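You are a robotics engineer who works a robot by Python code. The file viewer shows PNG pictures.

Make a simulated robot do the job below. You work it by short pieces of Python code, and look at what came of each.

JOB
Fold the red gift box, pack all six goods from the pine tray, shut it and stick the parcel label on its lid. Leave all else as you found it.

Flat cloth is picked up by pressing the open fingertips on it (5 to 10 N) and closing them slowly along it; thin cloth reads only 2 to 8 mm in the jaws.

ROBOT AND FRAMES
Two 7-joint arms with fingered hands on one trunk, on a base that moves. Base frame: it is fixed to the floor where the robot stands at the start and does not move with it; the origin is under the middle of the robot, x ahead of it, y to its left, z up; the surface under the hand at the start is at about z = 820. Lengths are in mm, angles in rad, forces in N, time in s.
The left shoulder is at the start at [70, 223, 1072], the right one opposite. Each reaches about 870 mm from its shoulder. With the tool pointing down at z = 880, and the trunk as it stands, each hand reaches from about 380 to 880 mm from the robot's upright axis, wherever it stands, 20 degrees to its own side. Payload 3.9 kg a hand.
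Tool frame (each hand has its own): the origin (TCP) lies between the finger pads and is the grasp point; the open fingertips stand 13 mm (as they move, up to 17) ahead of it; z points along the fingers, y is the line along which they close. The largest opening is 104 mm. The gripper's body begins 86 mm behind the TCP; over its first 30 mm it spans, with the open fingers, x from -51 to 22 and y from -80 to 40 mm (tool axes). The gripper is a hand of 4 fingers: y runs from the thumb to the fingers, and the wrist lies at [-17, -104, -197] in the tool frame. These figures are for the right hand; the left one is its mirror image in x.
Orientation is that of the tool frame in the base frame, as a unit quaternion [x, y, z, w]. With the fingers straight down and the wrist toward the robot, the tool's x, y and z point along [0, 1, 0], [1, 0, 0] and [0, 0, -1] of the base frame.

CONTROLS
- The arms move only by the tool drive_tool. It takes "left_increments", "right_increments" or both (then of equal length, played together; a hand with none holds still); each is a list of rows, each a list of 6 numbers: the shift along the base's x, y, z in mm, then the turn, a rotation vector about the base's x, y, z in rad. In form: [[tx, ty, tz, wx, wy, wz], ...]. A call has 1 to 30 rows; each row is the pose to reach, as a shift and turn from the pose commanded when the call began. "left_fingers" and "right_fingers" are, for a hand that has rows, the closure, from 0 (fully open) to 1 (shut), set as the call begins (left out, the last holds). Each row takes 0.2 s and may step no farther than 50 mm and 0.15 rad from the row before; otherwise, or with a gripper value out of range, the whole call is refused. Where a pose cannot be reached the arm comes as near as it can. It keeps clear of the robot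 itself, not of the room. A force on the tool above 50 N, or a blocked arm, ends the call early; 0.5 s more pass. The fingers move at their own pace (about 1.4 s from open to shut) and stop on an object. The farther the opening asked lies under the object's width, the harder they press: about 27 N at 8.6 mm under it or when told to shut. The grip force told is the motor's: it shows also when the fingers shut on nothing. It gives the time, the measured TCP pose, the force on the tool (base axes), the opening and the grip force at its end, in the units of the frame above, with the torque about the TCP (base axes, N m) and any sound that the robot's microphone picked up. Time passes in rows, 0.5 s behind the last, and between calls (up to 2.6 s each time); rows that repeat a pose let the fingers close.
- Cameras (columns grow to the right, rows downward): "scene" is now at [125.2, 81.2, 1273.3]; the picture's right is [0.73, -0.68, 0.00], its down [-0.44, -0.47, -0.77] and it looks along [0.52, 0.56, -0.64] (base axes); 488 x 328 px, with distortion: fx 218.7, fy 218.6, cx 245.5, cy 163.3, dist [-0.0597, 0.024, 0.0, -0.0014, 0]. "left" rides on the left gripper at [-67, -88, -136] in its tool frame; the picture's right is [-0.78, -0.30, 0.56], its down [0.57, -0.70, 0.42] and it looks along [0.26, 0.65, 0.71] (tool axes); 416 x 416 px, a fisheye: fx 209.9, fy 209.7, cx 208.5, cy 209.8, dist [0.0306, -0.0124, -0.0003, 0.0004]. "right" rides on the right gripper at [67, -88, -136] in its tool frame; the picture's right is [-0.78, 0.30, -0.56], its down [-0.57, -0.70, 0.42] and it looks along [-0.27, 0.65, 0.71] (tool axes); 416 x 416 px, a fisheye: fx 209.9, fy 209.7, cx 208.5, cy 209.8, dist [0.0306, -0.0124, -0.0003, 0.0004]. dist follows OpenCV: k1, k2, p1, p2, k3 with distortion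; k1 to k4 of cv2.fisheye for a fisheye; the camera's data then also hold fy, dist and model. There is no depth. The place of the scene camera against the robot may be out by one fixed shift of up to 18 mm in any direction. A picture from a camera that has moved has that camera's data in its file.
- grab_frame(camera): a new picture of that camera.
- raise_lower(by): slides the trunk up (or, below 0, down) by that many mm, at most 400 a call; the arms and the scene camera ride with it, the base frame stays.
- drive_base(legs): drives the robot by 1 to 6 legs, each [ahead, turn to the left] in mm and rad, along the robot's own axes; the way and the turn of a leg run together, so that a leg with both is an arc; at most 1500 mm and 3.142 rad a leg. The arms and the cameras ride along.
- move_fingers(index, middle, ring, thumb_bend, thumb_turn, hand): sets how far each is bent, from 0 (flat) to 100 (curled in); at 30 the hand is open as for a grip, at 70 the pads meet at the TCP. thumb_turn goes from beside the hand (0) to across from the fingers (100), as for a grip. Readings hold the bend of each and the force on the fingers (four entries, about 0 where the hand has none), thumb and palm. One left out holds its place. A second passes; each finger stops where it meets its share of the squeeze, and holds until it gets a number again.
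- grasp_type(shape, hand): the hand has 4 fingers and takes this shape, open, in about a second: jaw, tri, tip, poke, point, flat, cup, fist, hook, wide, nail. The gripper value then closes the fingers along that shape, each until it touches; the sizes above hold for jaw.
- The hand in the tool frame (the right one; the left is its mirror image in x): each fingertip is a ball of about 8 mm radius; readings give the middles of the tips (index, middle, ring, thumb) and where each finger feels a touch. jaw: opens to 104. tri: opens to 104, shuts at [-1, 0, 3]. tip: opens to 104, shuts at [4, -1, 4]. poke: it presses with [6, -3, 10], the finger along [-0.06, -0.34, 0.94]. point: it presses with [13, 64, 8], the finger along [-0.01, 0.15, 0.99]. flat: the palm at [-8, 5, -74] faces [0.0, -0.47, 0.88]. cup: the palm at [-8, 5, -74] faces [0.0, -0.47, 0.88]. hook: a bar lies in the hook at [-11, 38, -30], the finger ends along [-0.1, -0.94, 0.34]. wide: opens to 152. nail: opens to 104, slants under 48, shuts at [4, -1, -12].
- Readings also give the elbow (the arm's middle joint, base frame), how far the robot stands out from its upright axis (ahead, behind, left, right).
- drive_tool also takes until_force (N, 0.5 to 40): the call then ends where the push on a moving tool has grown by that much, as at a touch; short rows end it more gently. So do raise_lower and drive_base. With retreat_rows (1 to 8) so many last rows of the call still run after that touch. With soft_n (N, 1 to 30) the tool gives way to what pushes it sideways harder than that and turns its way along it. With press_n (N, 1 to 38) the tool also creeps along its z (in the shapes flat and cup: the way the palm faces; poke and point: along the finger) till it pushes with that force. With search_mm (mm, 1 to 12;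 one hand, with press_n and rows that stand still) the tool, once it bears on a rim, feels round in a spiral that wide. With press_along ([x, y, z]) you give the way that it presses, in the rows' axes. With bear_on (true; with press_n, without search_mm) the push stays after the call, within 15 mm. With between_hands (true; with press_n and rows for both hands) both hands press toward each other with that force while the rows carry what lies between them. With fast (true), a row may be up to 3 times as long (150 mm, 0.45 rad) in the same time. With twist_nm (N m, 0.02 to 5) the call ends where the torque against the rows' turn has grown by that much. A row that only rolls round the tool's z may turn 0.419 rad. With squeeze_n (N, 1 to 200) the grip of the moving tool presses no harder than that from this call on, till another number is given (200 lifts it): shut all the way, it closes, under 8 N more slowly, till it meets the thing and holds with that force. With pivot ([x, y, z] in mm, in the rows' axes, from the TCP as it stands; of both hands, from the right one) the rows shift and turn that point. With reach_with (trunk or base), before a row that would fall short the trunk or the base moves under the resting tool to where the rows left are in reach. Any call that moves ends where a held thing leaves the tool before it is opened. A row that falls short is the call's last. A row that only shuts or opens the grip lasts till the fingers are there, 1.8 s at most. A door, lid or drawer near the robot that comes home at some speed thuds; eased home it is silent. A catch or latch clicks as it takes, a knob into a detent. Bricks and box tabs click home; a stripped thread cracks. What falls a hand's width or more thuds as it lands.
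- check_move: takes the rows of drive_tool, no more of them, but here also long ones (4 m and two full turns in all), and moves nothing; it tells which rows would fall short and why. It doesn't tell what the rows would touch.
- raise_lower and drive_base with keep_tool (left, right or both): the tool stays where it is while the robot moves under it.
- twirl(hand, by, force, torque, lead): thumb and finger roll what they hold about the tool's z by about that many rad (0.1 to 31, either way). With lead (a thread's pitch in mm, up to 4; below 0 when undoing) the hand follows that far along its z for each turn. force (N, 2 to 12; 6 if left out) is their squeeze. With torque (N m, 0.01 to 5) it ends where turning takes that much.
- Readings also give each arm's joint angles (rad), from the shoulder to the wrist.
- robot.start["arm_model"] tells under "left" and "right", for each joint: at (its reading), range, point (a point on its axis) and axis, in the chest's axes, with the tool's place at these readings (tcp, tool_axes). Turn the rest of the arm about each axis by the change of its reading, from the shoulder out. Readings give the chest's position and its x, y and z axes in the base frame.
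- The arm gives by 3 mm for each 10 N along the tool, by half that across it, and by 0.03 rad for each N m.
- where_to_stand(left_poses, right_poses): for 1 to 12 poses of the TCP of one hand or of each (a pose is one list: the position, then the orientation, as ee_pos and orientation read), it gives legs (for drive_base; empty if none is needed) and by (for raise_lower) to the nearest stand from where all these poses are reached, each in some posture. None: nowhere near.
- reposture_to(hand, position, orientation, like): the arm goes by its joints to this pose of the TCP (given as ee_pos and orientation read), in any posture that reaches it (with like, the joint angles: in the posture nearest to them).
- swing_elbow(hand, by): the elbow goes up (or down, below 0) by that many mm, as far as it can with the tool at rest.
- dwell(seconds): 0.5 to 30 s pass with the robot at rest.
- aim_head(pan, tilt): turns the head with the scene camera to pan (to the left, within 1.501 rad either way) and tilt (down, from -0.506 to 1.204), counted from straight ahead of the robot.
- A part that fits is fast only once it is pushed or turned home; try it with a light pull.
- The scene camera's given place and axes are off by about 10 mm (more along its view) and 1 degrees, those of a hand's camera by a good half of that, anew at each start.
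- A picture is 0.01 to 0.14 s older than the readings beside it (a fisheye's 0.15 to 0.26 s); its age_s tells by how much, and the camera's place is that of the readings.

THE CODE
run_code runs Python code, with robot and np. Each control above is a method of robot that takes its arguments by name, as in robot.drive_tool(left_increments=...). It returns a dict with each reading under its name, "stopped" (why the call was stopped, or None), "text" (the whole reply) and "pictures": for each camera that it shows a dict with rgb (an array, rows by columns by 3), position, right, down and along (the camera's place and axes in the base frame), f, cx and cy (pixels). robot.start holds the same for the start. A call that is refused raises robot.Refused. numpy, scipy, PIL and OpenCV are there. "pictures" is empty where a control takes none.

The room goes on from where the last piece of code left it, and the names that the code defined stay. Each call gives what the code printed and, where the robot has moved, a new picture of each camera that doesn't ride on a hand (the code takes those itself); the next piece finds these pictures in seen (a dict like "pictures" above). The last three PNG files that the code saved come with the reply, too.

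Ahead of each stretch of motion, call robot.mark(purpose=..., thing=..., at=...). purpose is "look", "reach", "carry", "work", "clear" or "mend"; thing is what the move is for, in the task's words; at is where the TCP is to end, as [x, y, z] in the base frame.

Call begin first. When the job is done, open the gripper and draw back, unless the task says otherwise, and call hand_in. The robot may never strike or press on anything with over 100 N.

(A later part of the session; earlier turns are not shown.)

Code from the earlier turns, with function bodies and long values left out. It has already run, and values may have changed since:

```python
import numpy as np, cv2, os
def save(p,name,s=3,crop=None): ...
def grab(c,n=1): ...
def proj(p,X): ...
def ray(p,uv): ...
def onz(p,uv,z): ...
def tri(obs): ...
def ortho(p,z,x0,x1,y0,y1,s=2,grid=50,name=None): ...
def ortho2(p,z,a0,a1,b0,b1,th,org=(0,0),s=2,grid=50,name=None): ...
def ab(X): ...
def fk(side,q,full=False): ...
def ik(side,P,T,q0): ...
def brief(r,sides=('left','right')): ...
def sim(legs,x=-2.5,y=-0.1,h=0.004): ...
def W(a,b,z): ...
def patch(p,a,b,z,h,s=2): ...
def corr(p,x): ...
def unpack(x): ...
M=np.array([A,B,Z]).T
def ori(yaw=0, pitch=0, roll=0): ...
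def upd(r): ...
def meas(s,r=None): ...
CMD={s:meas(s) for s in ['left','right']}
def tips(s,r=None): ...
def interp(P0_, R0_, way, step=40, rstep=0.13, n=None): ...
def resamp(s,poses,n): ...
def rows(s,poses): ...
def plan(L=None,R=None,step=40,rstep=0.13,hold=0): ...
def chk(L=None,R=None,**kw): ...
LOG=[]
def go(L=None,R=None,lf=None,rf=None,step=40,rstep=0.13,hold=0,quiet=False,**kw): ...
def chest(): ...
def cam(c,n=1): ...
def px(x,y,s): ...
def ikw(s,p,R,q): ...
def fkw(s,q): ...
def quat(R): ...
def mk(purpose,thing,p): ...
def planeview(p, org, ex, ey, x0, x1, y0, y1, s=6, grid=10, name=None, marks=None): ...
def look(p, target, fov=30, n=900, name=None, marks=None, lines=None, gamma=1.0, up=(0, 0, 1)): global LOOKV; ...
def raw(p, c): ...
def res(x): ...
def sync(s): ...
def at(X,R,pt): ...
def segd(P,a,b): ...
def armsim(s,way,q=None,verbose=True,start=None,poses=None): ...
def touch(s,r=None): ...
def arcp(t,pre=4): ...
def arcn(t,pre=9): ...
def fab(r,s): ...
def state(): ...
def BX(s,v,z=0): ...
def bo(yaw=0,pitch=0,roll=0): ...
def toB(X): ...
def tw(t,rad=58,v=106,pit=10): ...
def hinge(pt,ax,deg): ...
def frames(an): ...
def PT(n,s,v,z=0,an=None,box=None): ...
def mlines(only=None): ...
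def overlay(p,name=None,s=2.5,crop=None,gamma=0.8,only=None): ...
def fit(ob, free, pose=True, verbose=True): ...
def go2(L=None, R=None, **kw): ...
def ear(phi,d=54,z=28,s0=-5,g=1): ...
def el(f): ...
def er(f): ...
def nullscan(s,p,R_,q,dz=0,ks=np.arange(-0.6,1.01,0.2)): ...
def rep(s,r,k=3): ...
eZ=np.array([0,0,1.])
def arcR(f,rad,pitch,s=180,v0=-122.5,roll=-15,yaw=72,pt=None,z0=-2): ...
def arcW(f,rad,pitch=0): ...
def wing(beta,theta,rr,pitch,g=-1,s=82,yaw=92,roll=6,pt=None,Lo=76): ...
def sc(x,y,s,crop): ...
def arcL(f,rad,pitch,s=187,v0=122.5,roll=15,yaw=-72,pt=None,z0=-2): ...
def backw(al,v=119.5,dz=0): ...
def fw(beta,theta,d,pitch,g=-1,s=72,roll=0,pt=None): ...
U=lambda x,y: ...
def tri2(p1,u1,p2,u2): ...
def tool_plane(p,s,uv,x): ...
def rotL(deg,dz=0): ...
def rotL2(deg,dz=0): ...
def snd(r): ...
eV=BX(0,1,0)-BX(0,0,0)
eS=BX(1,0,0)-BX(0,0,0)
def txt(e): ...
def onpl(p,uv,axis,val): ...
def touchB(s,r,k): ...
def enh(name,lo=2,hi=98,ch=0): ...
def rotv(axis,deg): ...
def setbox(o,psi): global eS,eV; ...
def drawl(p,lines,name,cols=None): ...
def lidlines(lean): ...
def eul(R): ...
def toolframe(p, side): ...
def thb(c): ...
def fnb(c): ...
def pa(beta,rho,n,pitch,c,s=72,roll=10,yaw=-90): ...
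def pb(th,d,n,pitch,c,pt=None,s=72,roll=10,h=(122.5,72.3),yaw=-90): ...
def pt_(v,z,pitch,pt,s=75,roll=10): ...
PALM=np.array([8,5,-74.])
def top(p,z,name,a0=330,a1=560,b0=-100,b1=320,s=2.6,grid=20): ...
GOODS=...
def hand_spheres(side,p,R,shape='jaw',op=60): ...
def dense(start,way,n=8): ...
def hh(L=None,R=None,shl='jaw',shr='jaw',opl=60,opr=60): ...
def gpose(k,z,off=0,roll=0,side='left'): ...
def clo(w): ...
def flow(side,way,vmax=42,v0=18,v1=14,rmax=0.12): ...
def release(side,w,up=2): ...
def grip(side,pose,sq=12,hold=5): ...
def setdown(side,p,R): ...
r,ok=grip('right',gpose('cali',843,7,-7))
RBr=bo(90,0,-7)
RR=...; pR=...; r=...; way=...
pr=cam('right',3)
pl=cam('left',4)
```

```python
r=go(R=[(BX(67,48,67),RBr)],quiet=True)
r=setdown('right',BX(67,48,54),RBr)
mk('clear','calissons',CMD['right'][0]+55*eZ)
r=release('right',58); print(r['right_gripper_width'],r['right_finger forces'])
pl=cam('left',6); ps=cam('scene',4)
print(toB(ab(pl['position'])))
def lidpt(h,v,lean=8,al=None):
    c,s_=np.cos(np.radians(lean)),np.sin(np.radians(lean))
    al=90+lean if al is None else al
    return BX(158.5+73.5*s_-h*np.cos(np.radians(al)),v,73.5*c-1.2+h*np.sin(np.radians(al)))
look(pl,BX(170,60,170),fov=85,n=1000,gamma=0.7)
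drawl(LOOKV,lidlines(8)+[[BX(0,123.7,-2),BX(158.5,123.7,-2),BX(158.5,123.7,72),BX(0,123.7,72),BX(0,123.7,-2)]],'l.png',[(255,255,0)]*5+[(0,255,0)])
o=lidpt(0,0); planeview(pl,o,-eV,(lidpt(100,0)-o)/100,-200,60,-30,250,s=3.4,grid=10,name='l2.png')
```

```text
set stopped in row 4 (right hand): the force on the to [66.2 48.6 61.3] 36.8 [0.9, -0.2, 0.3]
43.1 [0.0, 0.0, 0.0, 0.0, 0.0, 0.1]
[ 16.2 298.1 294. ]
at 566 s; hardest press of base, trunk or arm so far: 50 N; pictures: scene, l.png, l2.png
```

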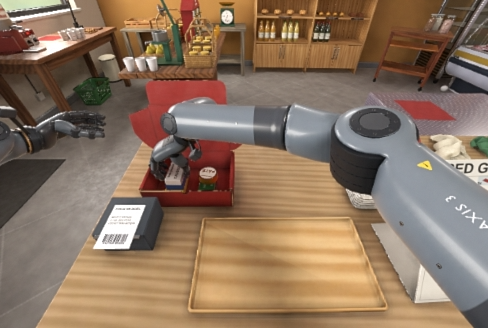

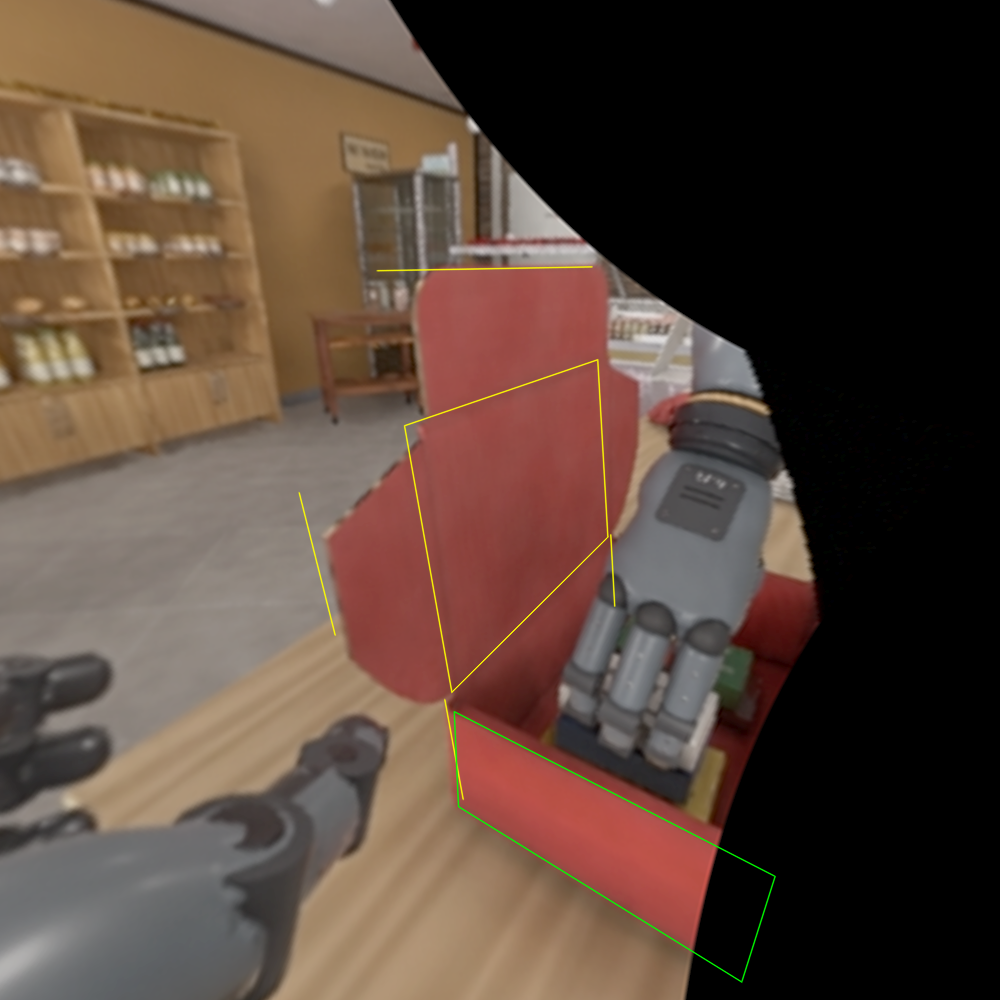

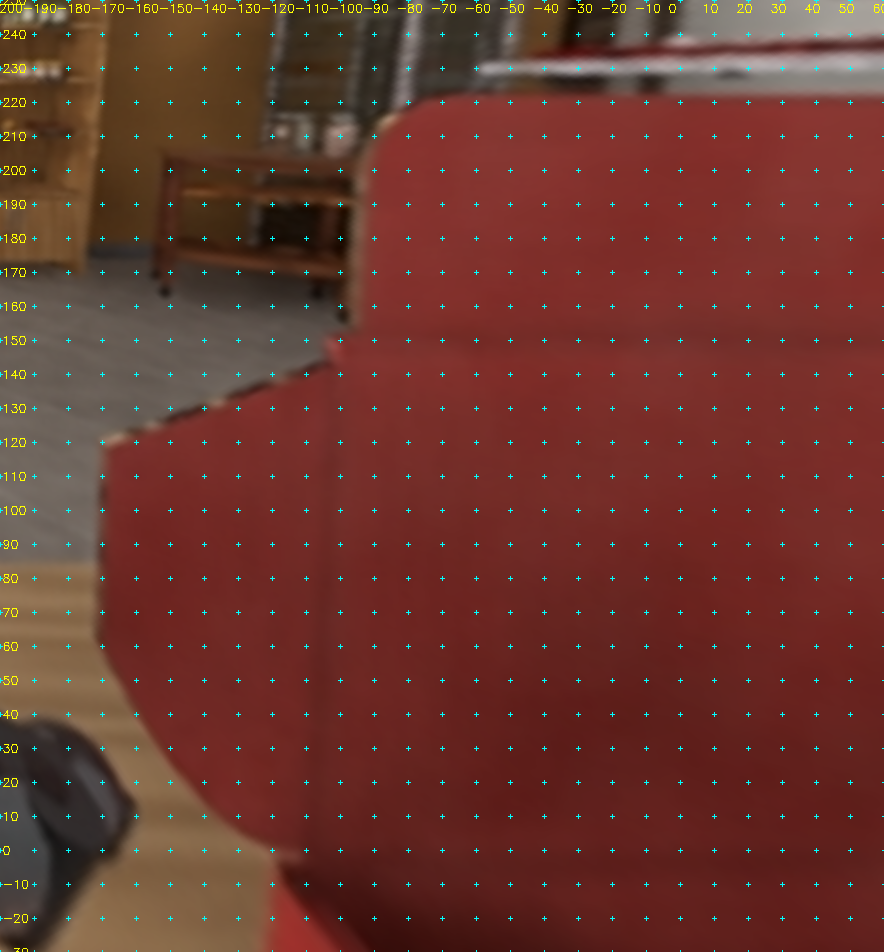

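```python
sync('right'); pR,RR=CMD['right']
RT=bo(0,62,0); PE=np.array([0,52,-15.]); PB=np.array([0,59.5,3.5])
print(np.round(RT,2))
def tp(s,z,pt=PE,R=RT,v=5): return (at(BX(s,v,z),R,pt),R)
wp=[(pR+np.array([0,0,55]),RR),(BX(75,25,190),bo(55,22,-4)),tp(150,318),tp(184,308)]
armsim('right',wp+[tp(184,290),tp(150,272),tp(115,230),tp(110,205,PB)])
way=flow('right',wp); print(len(way),hh(R=way,opl=40))
for w in dense(CMD['right'],wp,4):
    c,rad=hand_spheres('right',*w); B=np.array([toB(x) for x in c]); 
    lid_s=166.8+(B[:,2]-72)*np.tan(np.radians(5)); d=np.where(B[:,2]-rad<294,lid_s-B[:,0]-rad,99)
    print(round(d.min()),end=' ')
```

```text
[[ 0.01  0.47  0.88]
 [ 1.   -0.   -0.  ]
 [ 0.    0.88 -0.47]]
[662. 402. 914.] e0 el[ 427.   36. 1173.] wr[ 654.  298. 1111.] card218 [ 1.71  0.23 -1.51  1.04  2.04 -0.79 -0.61]
[669. 382. 998.] e0 el[ 363.   45. 1333.] wr[ 592.  242. 1154.] card331 [ 2.32  0.34 -2.22  1.56  2.28  0.07  0.19]
[ 702.  367. 1050.] e92 el[ 306.  115. 1356.] wr[ 581.  209. 1163.] card369 [ 2.58  0.11 -2.55  1.59  2.84  0.48  0.26]
[ 768.  357. 1078.] e0 el[ 422.   14. 1069.] wr[ 546.  341. 1078.] card175 [ 1.31  0.18 -0.98  1.35  2.69  1.28 -1.77]
[675. 357. 977.] e0 el[ 402.   -4. 1012.] wr[452. 342. 977.] card154 [ 1.12  0.19 -1.19  1.61  2.53  1.52 -1.68]
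19 (105, array([ 737.,  602., 1002.]), array([662., 402., 946.]))
55 57 59 48 39 32 16 8 57 46 34 22
at 566 s; hardest press of base, trunk or arm so far: 50 N; pictures: none, as the robot has not moved
```

```python
AM=robot.start['arm_model']
print([j['range'] for j in AM['right']['joints']] if 'joints' in AM['right'] else AM['right'].keys() if isinstance(AM['right'],dict) else type(AM['right']))
for yaw,mid in [(0,bo(25,5,0)),(20,bo(40,10,0)),(30,bo(50,10,0))]:
    R_=bo(yaw,62,0); print('yaw',yaw)
    wp=[(pR+np.array([0,0,55]),RR),(BX(70,25,200),mid),tp(140,318,R=R_),tp(184,308,R=R_)]
    armsim('right',wp+[tp(150,272,R=R_),tp(110,205,PB,R=R_)])
print('left')
R_=bo(-15,62,0)
armsim('left',[(BX(120,170,260),bo(5,30,-35)),tp(150,320,R=R_),tp(184,308,R=R_),tp(150,272,R=R_),tp(110,205,PB,R=R_)])
```

```text
dict_keys(['at', 'range', 'point', 'axis', 'slides', 'tcp', 'tool_axes'])
yaw 0
[662. 402. 941.] e0 el[ 426.   34. 1186.] wr[ 654.  298. 1138.] card223 [ 1.75  0.25 -1.49  1.05  2.06 -0.83 -0.6 ]
[664. 387. 992.] e0 el[ 383.   37. 1306.] wr[ 591.  293. 1181.] card306 [ 2.19  0.35 -2.01  1.45  1.84 -0.41  0.68]
[ 680.  372. 1039.] e0 el[ 338.   64. 1354.] wr[ 529.  310. 1191.] card355 [ 2.44  0.3  -2.26  1.64  1.1  -0.52  2.  ]
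[ 717.  360. 1079.] e0 el[ 348.   99. 1322.] wr[ 497.  333. 1107.] card352 [ 2.38  0.14 -2.33  1.62  0.64 -1.18  2.57]
[675. 357. 977.] e0 el[ 365.  140. 1250.] wr[452. 342. 977.] card341 [ 2.2  -0.08 -2.38  1.6   0.63 -1.52  2.75]
yaw 20
[663. 398. 955.] e0 el[ 425.   17. 1209.] wr[ 641.  289. 1148.] card221 [ 1.81  0.33 -1.57  1.19  2.02 -0.7  -0.36]
[ 665.  382. 1009.] e0 el[ 359.   48. 1336.] wr[ 584.  275. 1188.] card335 [ 2.34  0.34 -2.18  1.54  1.89 -0.19  0.79]
[ 691.  367. 1050.] e45 el[ 277.  138. 1362.] wr[ 561.  237. 1186.] card378 [ 2.68  0.04 -2.55  1.59  2.84  0.3   0.46]
[ 725.  353. 1088.] e0 el[306.  52. 910.] wr[ 521.  262. 1088.] card217 [ 0.63 -0.18 -0.32  1.68  2.78  0.6  -2.79]
[676. 347. 977.] e0 el[218.  44. 861.] wr[472. 256. 977.] card236 [ 0.26 -0.2  -0.45  1.78  2.6   0.39 -2.72]
yaw 30
[662. 402. 941.] e0 el[ 426.   34. 1186.] wr[ 654.  298. 1138.] card223 [ 1.75  0.25 -1.49  1.05  2.06 -0.83 -0.6 ]
[ 665.  382. 1006.] e0 el[ 394.    3. 1296.] wr[ 603.  265. 1186.] card280 [ 2.11  0.46 -1.91  1.48  1.91 -0.36  0.4 ]
[ 691.  366. 1050.] e0 el[ 421.  -91. 1201.] wr[ 554.  230. 1161.] card150 [ 1.69  0.68 -1.61  1.7   0.38 -0.56  1.53]
[ 726.  351. 1088.] e0 el[ 420.  -96. 1092.] wr[ 541.  227. 1088.] card87 [ 1.31  0.58 -1.37  1.56 -0.56 -0.78  1.98]
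[679. 342. 977.] e0 el[ 400. -109. 1033.] wr[494. 217. 977.] card71 [ 1.11  0.56 -1.46  1.59 -0.84 -0.89  2.1 ]
left
[ 727.  562. 1042.] e0 el[ 206.  687. 1051.] wr[ 553.  684. 1112.] card660 [ 0.27  1.26 -0.05  1.74  1.61 -0.57  0.63]
[ 716.  522. 1082.] e0 el[ 203.  693. 1075.] wr[ 541.  635. 1161.] card660 [ 0.29  1.35 -0.08  1.9   1.39 -0.53  0.6 ]
[ 727.  425. 1087.] e0 el[239. 624. 954.] wr[ 525.  512. 1122.] card660 [ 0.32  0.85 -0.17  2.05  0.39 -0.57  0.77]
[ 769.  360. 1078.] e0 el[275. 536. 904.] wr[ 559.  435. 1078.] card590 [ 0.41  0.5  -0.27  1.85 -0.09 -0.42  0.67]
[676. 365. 977.] e0 el[150. 511. 853.] wr[465. 440. 977.] card593 [-0.02  0.36 -0.26  2.05 -0.28 -0.23  0.61]
at 566 s; hardest press of base, trunk or arm so far: 50 N; pictures: none, as the robot has not moved
```

```python
print(AM['right']['range'])
def side(g,gam,tilt): return bo(g*gam,0,-g*(90-tilt))
for tilt in (22,35):
  print('tilt',tilt)
  wr=[(pR+np.array([0,0,55]),RR),(BX(70,-100,160),bo(60,0,12)),(BX(110,-200,175),bo(15,0,40)),(BX(150,-225,175),side(-1,15,tilt)),(BX(175,-160,165),side(-1,20,tilt)),(BX(150,-140,165),side(-1,45,tilt)),(BX(130,-100,170),side(-1,60,tilt)),(BX(150,-180,170),side(-1,10,tilt)),(BX(150,-105,175),side(-1,0,tilt)),(BX(70,-105,130),bo(80,45,-20))]
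  armsim('right',wr)
```

```text
[[-1.15192, 2.96706], [-0.40143, 2.56563], [-2.56563, 2.56563], [0.03491, 2.51327], [-2.86234, 2.86234], [-2.00713, 2.00713], [-3.00197, 3.00197]]
tilt 22
[662. 402. 914.] e0 el[ 427.   36. 1173.] wr[ 654.  298. 1111.] card218 [ 1.71  0.23 -1.51  1.04  2.04 -0.79 -0.61]
[693. 181. 993.] e0 el[ 374. -168. 1249.] wr[ 650.   24. 1146.] card149 [ 1.81  1.01 -1.76  1.64  2.29 -0.47  0.32]
[753. 205. 988.] e78 el[ 388.  -18. 1309.] wr[ 595.   44. 1035.] card194 [ 2.19  0.5  -2.55  1.71  2.84  0.69  1.26]
[745. 247. 998.] e0 el[ 398.  -45. 1289.] wr[ 640.   59. 1055.] card192 [ 2.09  0.58 -2.45  1.63  2.14  0.58  1.54]
[665. 247. 952.] e0 el[ 393.  -41. 1299.] wr[ 577.   51. 1013.] card178 [ 2.13  0.57 -2.55  1.88  2.04  1.01 -0.11]
tilt 35
[688. 195. 991.] e0 el[ 382. -158. 1245.] wr[ 654.   43. 1151.] card156 [ 1.8   0.97 -1.72  1.61  2.28 -0.53  0.23]
[753. 205. 988.] e92 el[ 377.  -11. 1325.] wr[ 620.   55. 1083.] card217 [ 2.25  0.5  -2.55  1.63  2.84  0.36  1.23]
[745. 247. 998.] e0 el[ 398. -157. 1190.] wr[ 640.   77. 1096.] card83 [ 1.61  0.9  -1.82  1.56  0.37 -0.05  2.63]
[665. 247. 952.] e0 el[ 333. -190.  991.] wr[ 577.   51. 1013.] card21 [ 0.76  0.78 -0.94  1.6  -0.64  0.28  1.44]
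at 566 s; hardest press of base, trunk or arm so far: 50 N; pictures: none, as the robot has not moved
```

```python
sync('right'); sync('left'); pR,RR=CMD['right']
RH1=bo(90,6,-8)
MF=np.array([10.5,39.5,3.8])   # left middle fingertip at the present opening
RFL=side(1,33,20)
def fl(s,v,z=143,R=RFL): return (at(BX(s,v,z),R,MF),R)
wl=[fl(196,215,160),fl(192,160)]
stroke=[fl(160,160),fl(138,155),fl(122,140),fl(120,120),fl(125,107)]
wr=[(pR+np.array([0,0,30]),RR),(BX(78,-5,96),bo(90,3,-8)),(BX(78,-47,80),RH1)]
armsim('left',wl+stroke); armsim('right',wr+[(BX(78,-47,70),RH1)])
print(r['left_fingertips'])
mk('reach','box: hold it by the tin; left dust flap',wr[-1][0])
r=go(L=[wl[0]],R=wr[:1],step=25,quiet=True)
a=flow('left',wl[1:],vmax=14,v0=10,v1=6); b=flow('right',wr[1:],vmax=22,v0=12,v1=8); n=max(len(a),len(b)); a+=[a[-1]]*(n-len(a)); b+=[b[-1]]*(n-len(b))
r=go(L=a,R=b,rf=1,quiet=True); print(r['stopped'],r['left_finger forces'],r['right_finger forces'])
CMDb=CMD['left']; sync('right'); pR,RR=CMD['right']
mk('work','box: hold it down',BX(78,-47,70))
r=go(R=[(pR-6*eZ,RH1)],hold=6,press_n=22,press_along=[0,0,-1],bear_on=True,quiet=True)
rep('right',r,0); rep('left',r,1); print([touchB('right',r,k) for k in range(4)]); print(hh(opl=40,opr=9))
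CMD['left']=CMDb
pl=cam('left',4); ps=cam('scene',4); look(pl,BX(160,130,140),fov=70,n=800,name='l.png',gamma=0.7); look(ps,BX(120,60,120),fov=45,n=800,name='s.png')
```

```text
[748. 574. 998.] e0 el[ 214.  675. 1023.] wr[ 566.  690. 1052.] card660 [ 0.28  1.16 -0.12  1.64  1.57 -0.51  0.95]
[757. 518. 985.] e0 el[221. 645. 972.] wr[ 567.  622. 1037.] card660 [ 0.26  0.96 -0.14  1.75  1.02 -0.51  1.35]
[723. 491. 977.] e0 el[193. 637. 949.] wr[ 532.  594. 1028.] card662 [ 0.14  0.89 -0.09  1.91  0.84 -0.55  1.45]
[685. 471. 977.] e0 el[161. 631. 934.] wr[ 494.  575. 1028.] card663 [ 0.02  0.84 -0.04  2.07  0.73 -0.59  1.52]
[688. 438. 977.] e0 el[172. 612. 916.] wr[ 497.  542. 1028.] card662 [ 0.06  0.76 -0.1   2.09  0.6  -0.64  1.57]
[662. 402. 916.] e0 el[ 427.   36. 1174.] wr[ 654.  298. 1113.] card219 [ 1.71  0.23 -1.51  1.04  2.04 -0.8  -0.61]
[668. 375. 917.] e0 el[ 431.    4. 1177.] wr[ 658.  265. 1112.] card192 [ 1.69  0.34 -1.51  1.15  2.05 -0.76 -0.62]
[673. 347. 918.] e0 el[ 432.  -25. 1179.] wr[ 662.  233. 1110.] card169 [ 1.66  0.44 -1.51  1.24  2.05 -0.73 -0.65]
[673. 305. 902.] e0 el[ 429.  -71. 1169.] wr[ 662.  181. 1087.] card134 [ 1.59  0.58 -1.5   1.37  2.07 -0.68 -0.72]
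[673. 305. 892.] e0 el[ 430.  -70. 1164.] wr[ 662.  181. 1077.] card131 [ 1.58  0.57 -1.51  1.36  2.06 -0.66 -0.73]
[[-9.8, 39.7, 4.2], [10.7, 37.9, 4.2], [33.2, 39.0, 1.6], [0.5, -41.5, 3.2]]
None [0.0, 0.0, 0.1, 0.0, 0.1, 0.1] [0.0, 0.1, 0.0, 0.0, 0.0, 0.0]
Traceback (most recent call last):
  File "code222", line 18, in <module>
    rep('right',r,0); rep('left',r,1); print([touchB('right',r,k) for k in range(4)]); print(hh(opl=40,opr=9))
    ~~~^^^^^^^^^^^^^
  File "code83", line 3, in rep
    print(r['t'],str(r['stopped'])[:40],'tip',toB(tips(s,r)[k]),'F',np.round(Rot.from_euler('z',-BOX['psi'],degrees=True).apply(fab(r,s)),1),'touch',r.get(s+'_touch'),'ff',r[s+'_finger forces'],[l for l in r['text'].split('\n') if 'sound' in l.lower() or 'heard' in l.lower()])
                                                                                                                                ~~~^^^^^
  File "code43", line 10, in fab
    return ab(r.get(s+'_mean force',r[s+'_ft_force']))
  File "code7", line 3, in ab
    def ab(X): X=np.asarray(X); return np.round(np.array([X@A,X@B,X[...,2]]).T,1)
                                                              ~^~
ValueError: matmul: Input operand 1 has a mismatch in its core dimension 0, with gufunc signature (n?,k),(k,m?)->(n?,m?) (size 18 is different from 3)
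at 570 s; hardest press of base, trunk or arm so far: 50 N; pictures: scene
```

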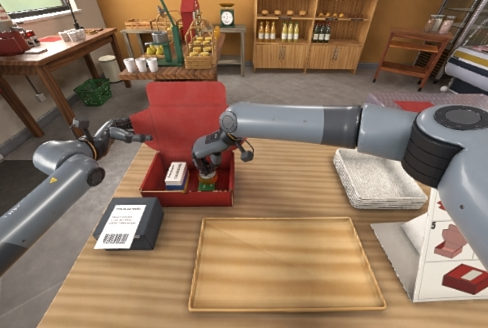

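```python
A=M[:,0].copy(); B=M[:,1].copy(); print(A,B)
rep('right',r,0); rep('left',r,1); print([touchB('right',r,k) for k in range(4)]); print(hh(opl=40,opr=9)); print(CMD['left'][0],CMDb[0],meas('left')[0])
pl=cam('left',4); ps=cam('scene',4); look(pl,BX(160,130,140),fov=70,n=800,name='l.png',gamma=0.7); look(ps,BX(120,60,120),fov=45,n=800,name='s.png')
```

```text
[0.92718385 0.37460659 0.        ] [-0.37460659  0.92718385  0.        ]
569.9 None tip [ 70.8 -46.2  66.2] F [-1.7 -3.9 17.1] touch [[7.8, 1.0, 7.8], None, None, [0.4, -4.8, 7.4]] ff [17.6, 0.0, 0.0, 0.1, 21.4, 0.0] []
569.9 None tip [189.2 157.7 146. ] F [-0.2 -0.2  0.2] touch None ff [0.2, 0.1, 0.1, 0.1, 0.0, 0.0] []
[array([ 70.8, -46.4,  61.3]), None, None, array([ 78. , -52.3,  62.2])]
(110, array([755., 490., 977.]), array([673., 304., 892.]))
[755.10645629 490.33585944 976.66644906] [755.10645629 490.33585944 976.66644906] [753.32065331 489.22456326 979.7       ]
at 570 s; hardest press of base, trunk or arm so far: 50 N; pictures: l.png, s.png
```

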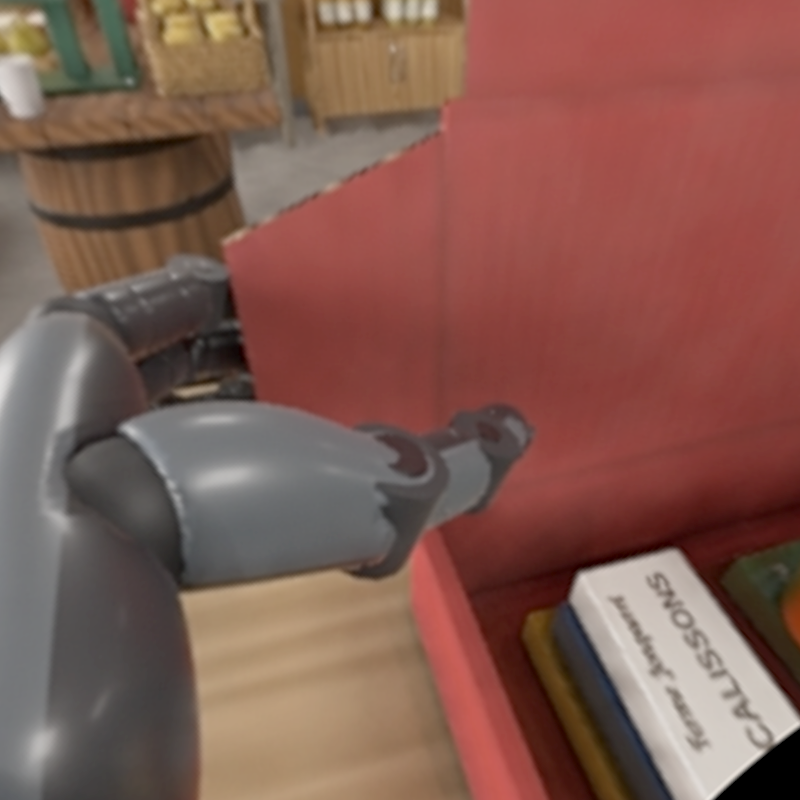

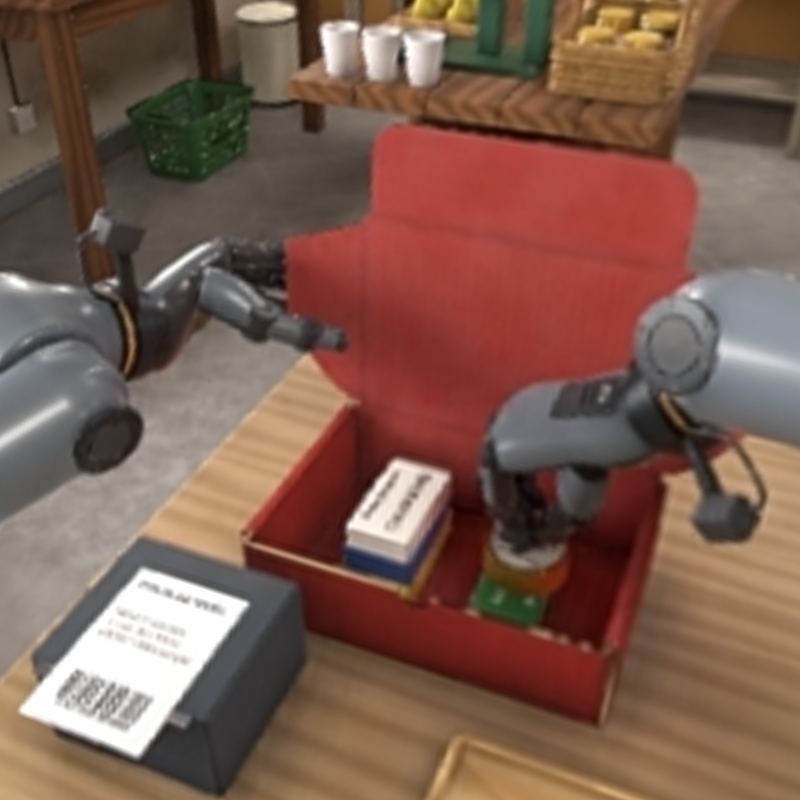

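```python
mk('work','left dust flap: fold it in',stroke[-1][0])
r=go(L=flow('left',stroke[:3],vmax=14,v0=10,v1=10),quiet=True)
rep('left',r,1); print([touchB('left',r,k) for k in range(4)])
pl=cam('left',3); ps=cam('scene',3); look(pl,BX(140,120,140),fov=70,n=800,name='l.png',gamma=0.7); look(ps,BX(120,60,120),fov=45,n=800,name='s.png')
```

```text
571.5 None tip [120.2 141.6 144.3] F [ 2.6  1.7 -2.1] touch [[-10.7, 37.6, 6.7], [10.7, 33.9, 6.9], None, None] ff [2.5, 0.5, 0.1, 0.1, 0.0, 0.1] []
[array([123.9, 131.9, 163.8]), array([117. , 135.8, 143.6]), None, None]
at 572 s; hardest press of base, trunk or arm so far: 50 N; pictures: scene, l.png, s.png
```

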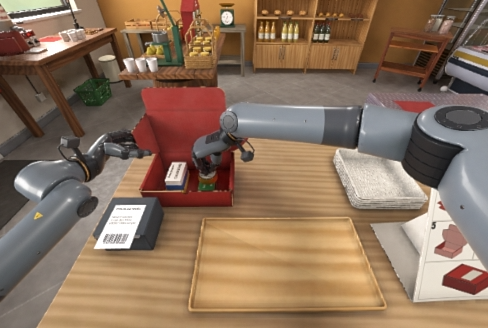

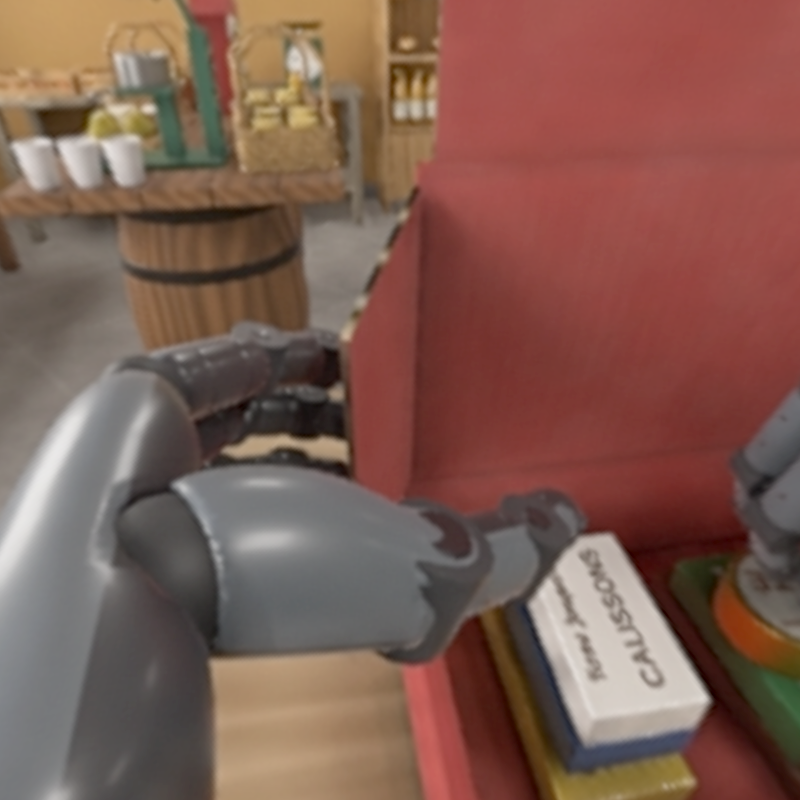

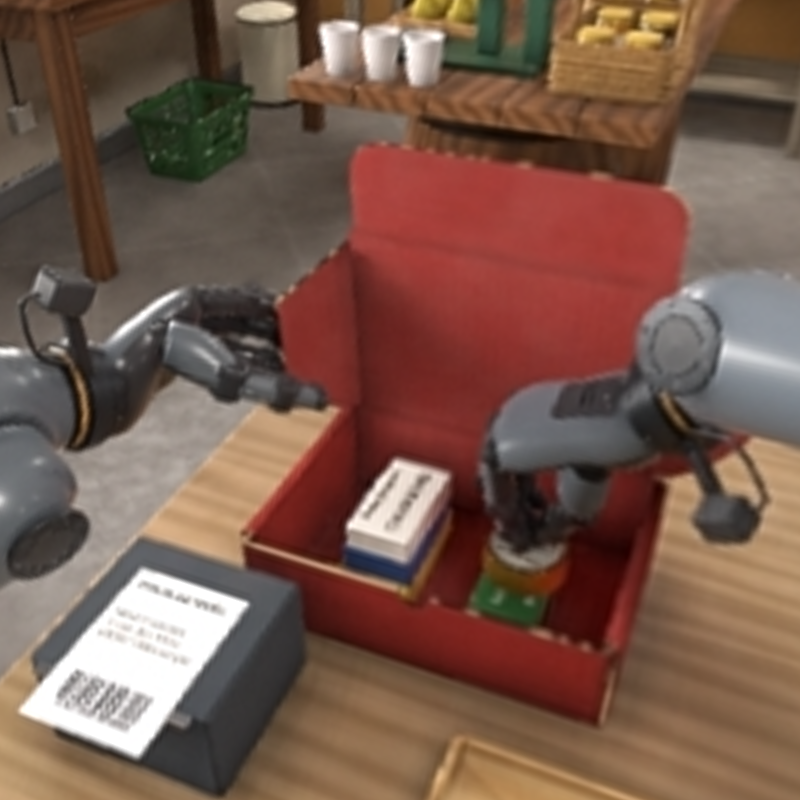

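```python
import inspect
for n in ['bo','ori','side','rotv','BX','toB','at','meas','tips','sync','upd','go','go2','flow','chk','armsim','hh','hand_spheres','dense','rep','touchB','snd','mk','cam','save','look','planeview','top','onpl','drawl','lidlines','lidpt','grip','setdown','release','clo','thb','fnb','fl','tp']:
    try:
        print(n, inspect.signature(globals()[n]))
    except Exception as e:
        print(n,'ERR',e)
print(PE,PB,PALM)
print([ (np.round(toB(w[0]),1)) for w in stroke])
print(CMD.keys(), {k:np.round(toB(v[0]),1) for k,v in CMD.items()})
p=cam('scene',1); save(p,'s.png',2)
p=cam('left',1); save(p,'l.png',2)
p=cam('right',1); save(p,'r.png',2)
```

```text
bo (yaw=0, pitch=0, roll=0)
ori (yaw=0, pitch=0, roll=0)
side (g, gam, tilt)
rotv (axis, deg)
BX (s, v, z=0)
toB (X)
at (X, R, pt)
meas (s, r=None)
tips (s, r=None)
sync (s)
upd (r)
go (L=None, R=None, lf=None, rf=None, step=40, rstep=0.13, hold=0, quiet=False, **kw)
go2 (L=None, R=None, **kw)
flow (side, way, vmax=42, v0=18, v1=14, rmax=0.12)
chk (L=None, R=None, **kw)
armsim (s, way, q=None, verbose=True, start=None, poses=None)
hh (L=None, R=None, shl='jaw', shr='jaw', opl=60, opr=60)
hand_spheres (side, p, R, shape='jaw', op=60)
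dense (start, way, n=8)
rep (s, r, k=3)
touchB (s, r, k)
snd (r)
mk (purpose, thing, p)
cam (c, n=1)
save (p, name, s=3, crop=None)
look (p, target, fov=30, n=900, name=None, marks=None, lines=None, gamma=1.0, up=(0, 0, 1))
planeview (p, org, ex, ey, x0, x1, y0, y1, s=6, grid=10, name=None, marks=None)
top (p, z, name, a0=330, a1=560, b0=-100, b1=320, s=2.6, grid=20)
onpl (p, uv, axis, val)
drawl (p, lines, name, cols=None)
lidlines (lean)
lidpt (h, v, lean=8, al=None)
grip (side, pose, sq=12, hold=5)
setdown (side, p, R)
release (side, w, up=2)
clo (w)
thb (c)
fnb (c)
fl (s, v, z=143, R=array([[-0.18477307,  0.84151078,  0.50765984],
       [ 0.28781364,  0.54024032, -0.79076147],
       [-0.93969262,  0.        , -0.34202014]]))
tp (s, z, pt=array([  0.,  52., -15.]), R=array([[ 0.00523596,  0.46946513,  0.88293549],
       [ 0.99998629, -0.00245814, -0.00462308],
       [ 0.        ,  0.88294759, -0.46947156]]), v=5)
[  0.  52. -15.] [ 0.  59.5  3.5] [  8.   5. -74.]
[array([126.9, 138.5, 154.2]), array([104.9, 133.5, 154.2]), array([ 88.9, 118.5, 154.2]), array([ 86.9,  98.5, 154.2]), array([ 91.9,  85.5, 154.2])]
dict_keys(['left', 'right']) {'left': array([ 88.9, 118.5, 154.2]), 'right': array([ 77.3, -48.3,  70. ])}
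at 572 s; hardest press of base, trunk or arm so far: 50 N; pictures: s.png, l.png, r.png
```

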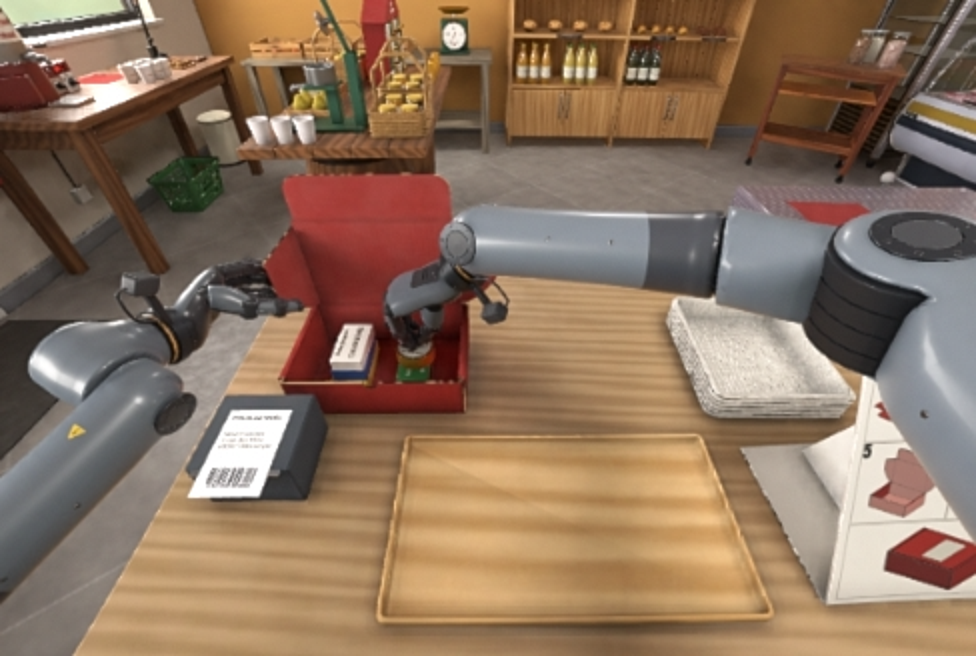

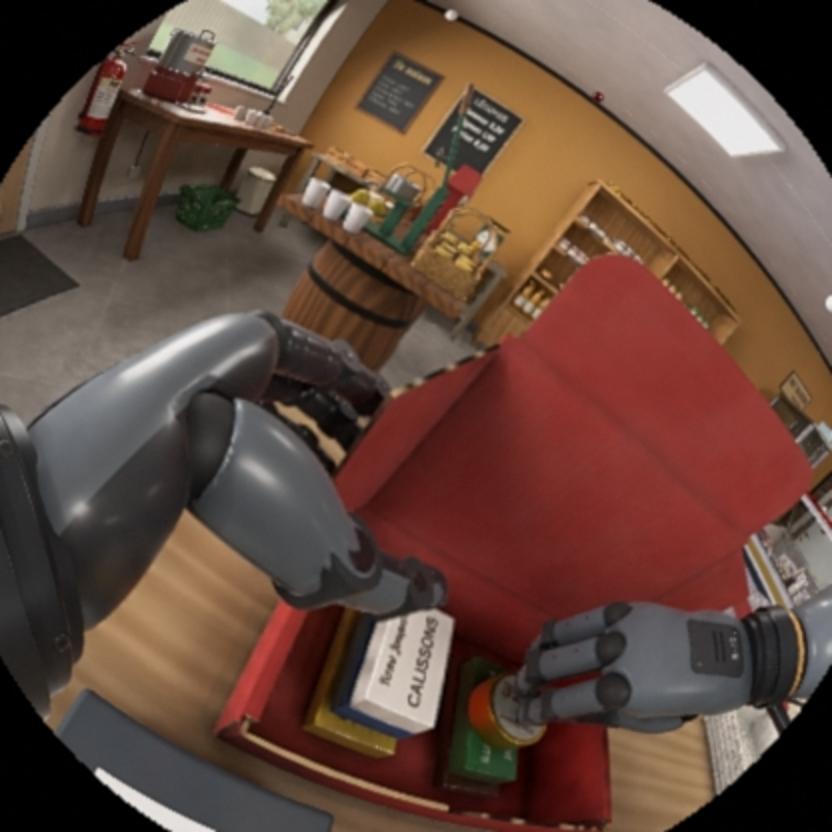

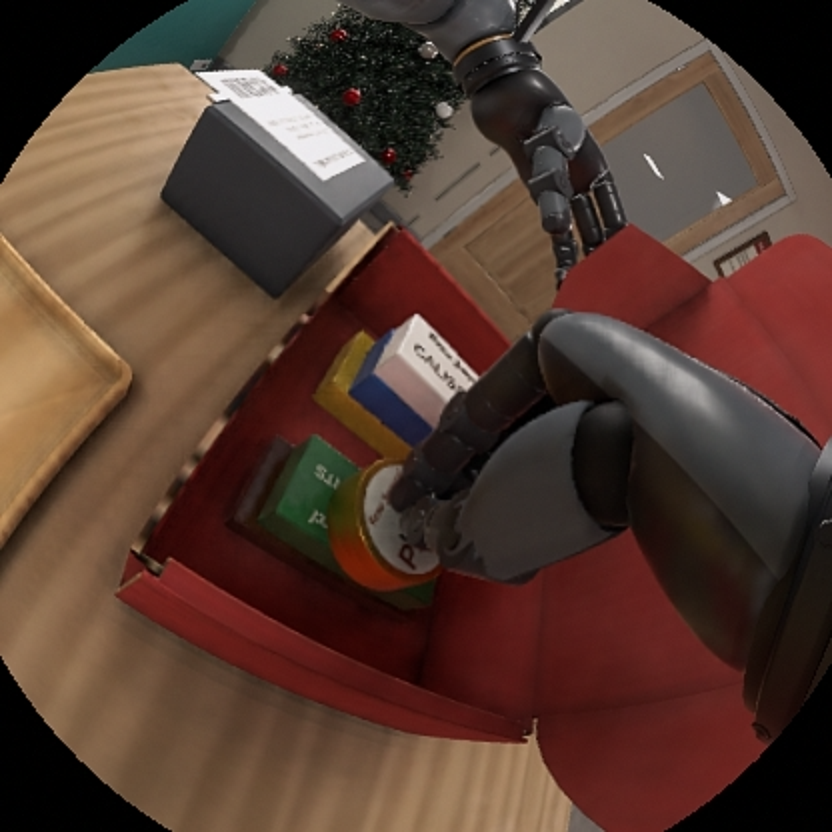

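```python
r=LOG[-1]
print(type(r), [k for k in r.keys()] if isinstance(r,dict) else len(r))
print(np.round(toB(tips('left')),1) if True else '')
print(np.round(toB(tips('right')),1))
ps=cam('scene',4); look(ps,BX(130,30,150),fov=45,n=900,name='a.png',gamma=0.8)
pl=cam('left',4); look(pl,BX(140,60,170),fov=75,n=900,name='b.png',gamma=0.8)
pr=cam('right',4); look(pr,BX(140,110,150),fov=60,n=900,name='c.png',gamma=0.8)
```

```text
<class 'dict'> ['stopped', 'text', 't', 'left_ee_pos', 'left_orientation', 'left_ft_force', 'left_torque', 'left_gripper_width', 'left_gripper_force', 'left_shape', 'left_bend', 'left_finger forces', 'left_fingertips', 'left_touch', 'left_joint angles', 'left_elbow', 'right_ee_pos', 'right_orientation', 'right_ft_force', 'right_still pressing with', 'right_torque', 'right_gripper_width', 'right_gripper_force', 'right_shape', 'right_bend', 'right_finger forces', 'right_fingertips', 'right_touch', 'right_joint angles', 'right_elbow', "left joints allow a turn about the tool's z of", 'trunk travel left (down, up)', 'robot x, y, heading', 'stands out', 'chest position', 'chest axes', 'head pan, tilt', 'hardest press of base, trunk or arm so far', 'stops so far']
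[[126.5 136.7 164.5]
 [120.2 141.6 144.3]
 [114.4 149.2 124.3]
 [ 53.8  94.5 154.2]]
[[ 71.  -45.8  66.2]
 [ 89.3 -45.3  69. ]
 [106.9 -44.8  75.8]
 [ 79.5 -53.1  67.5]]
at 572 s; hardest press of base, trunk or arm so far: 50 N; pictures: a.png, b.png, c.png
```

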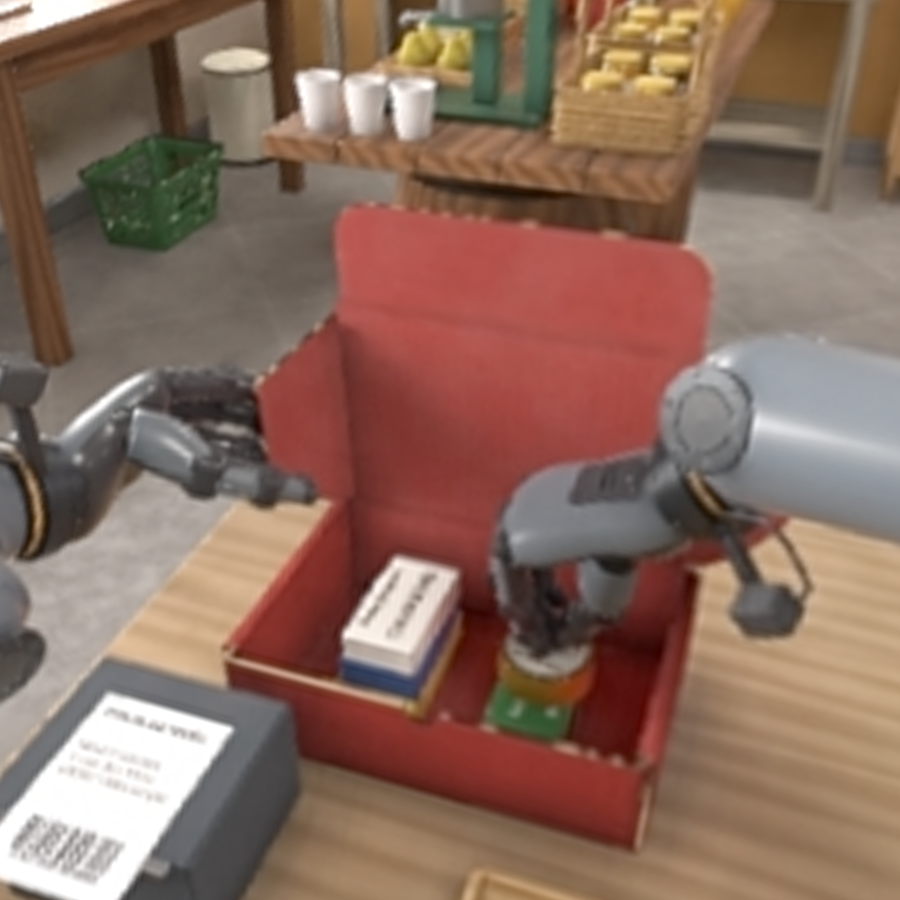

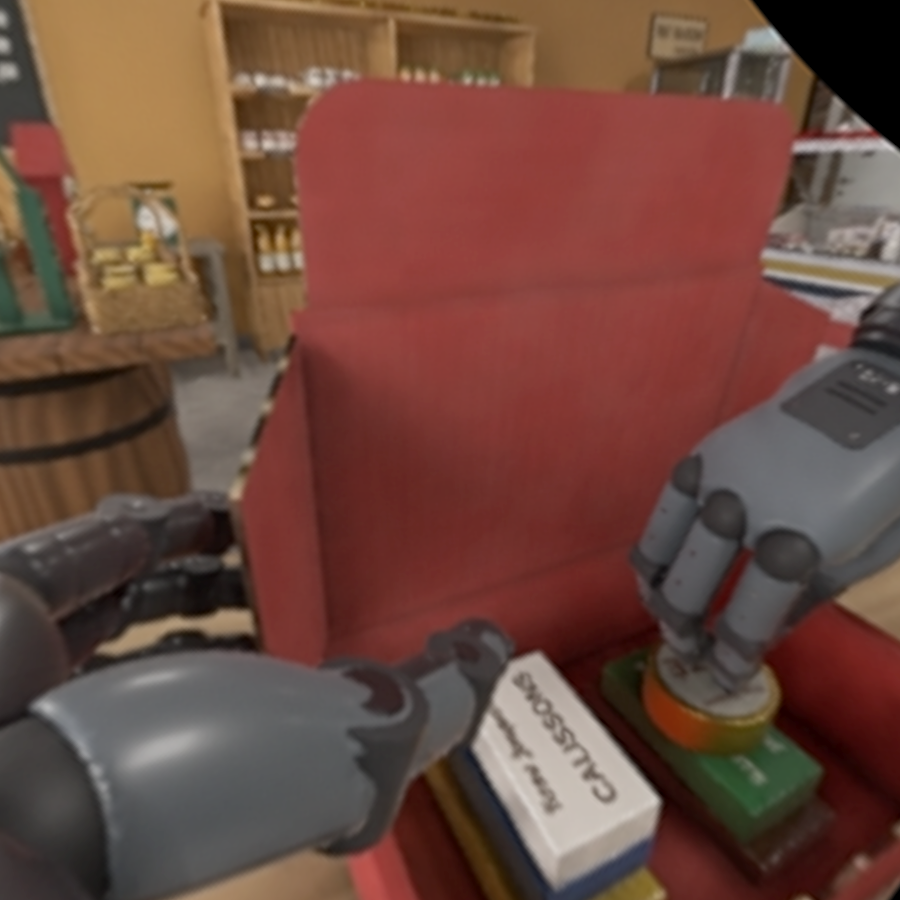

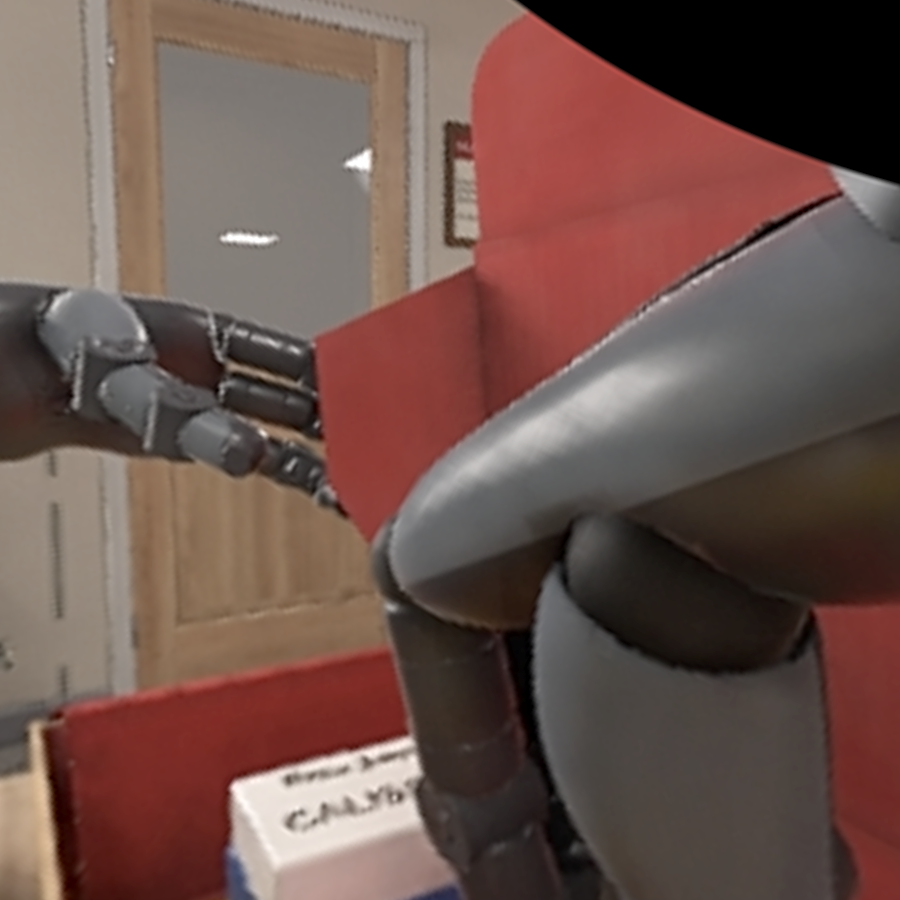

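```python
print(hh(L=stroke[4],R=CMD['right'],opl=62,opr=0))
mk('work','left dust flap of the gift box',stroke[4][0])
r=go(L=[(stroke[3][0],stroke[3][1],10),(stroke[4][0],stroke[4][1],8)])
print(np.round(toB(tips('left')),1)); print(r['left_touch'], snd(r), r['left_finger forces'])
ps=cam('scene',4); look(ps,BX(130,30,150),fov=45,n=900,name='a.png',gamma=0.8)
pl=cam('left',4); look(pl,BX(140,80,170),fov=75,n=900,name='b.png',gamma=0.8)
pr=cam('right',4); look(pr,BX(140,110,150),fov=60,n=900,name='c.png',gamma=0.8)
```

```text
Traceback (most recent call last):
  File "code227", line 1, in <module>
    print(hh(L=stroke[4],R=CMD['right'],opl=62,opr=0))
          ~~^^^^^^^^^^^^^^^^^^^^^^^^^^^^^^^^^^^^^^^^^
  File "code203", line 17, in hh
    A=dense(CMD['left'],L) if L else [CMD['left']]; B=dense(CMD['right'],R) if R else [CMD['right']]
      ~~~~~^^^^^^^^^^^^^^^
  File "code203", line 12, in dense
    p1,R1=w[0],w[1]; sl=Slerp([0,1],Rot_.from_matrix([R0,R1]))
                                    ~~~~~~~~~~~~~~~~^^^^^^^^^
ValueError: setting an array element with a sequence. The requested array has an inhomogeneous shape after 1 dimensions. The detected shape was (2,) + inhomogeneous part.
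at 572 s; hardest press of base, trunk or arm so far: 50 N; pictures: none, as the robot has not moved
```

```python
print(hh(L=stroke[3:],opl=62,opr=0))
mk('work','left dust flap of the gift box',stroke[4][0])
r=go(L=[(stroke[3][0],stroke[3][1],10),(stroke[4][0],stroke[4][1],8)])
print(np.round(toB(tips('left')),1)); print(r['left_touch'], snd(r), r['left_finger forces'])
ps=cam('scene',4); look(ps,BX(130,30,150),fov=45,n=900,name='a.png',gamma=0.8)
pl=cam('left',4); look(pl,BX(140,80,170),fov=75,n=900,name='b.png',gamma=0.8)
pr=cam('right',4); look(pr,BX(140,110,150),fov=60,n=900,name='c.png',gamma=0.8)
```

```text
(47, array([688., 438., 977.]), array([673., 304., 892.]))
t 573.0 stopped None
left abz [685.8 438.1 979.1] F [-0.1  1.7  0.3] T [-0.02, -0.02, 0.12] w 65.1 gf 0.1 ff [2.2, 0.0, 0.0, 0.0, 0.1, 0.0]
  > left_touch: [[-14.9, 39.9, 12.8], -, -, -]
  > right_still pressing with: 22
  > right_touch: [[6.6, 0.9, 6.9], -, -, [0.5, -5.5, 7.4]]
  > left joints allow a turn about the tool's z of: [6.283, -2.094]
  > hardest press of base, trunk or arm so far: 50 N
  > stops so far: 2, the hardest at 56 N
[[125.4  98.5 164.4]
 [123.2 107.8 145. ]
 [117.4 116.6 125.6]
 [ 56.7  60.8 154.9]]
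SOUND []
[[-14.9, 39.9, 12.8], None, None, None] None [2.2, 0.0, 0.0, 0.0, 0.1, 0.0]
at 573 s; hardest press of base, trunk or arm so far: 50 N; pictures: scene, a.png, b.png, c.png
```

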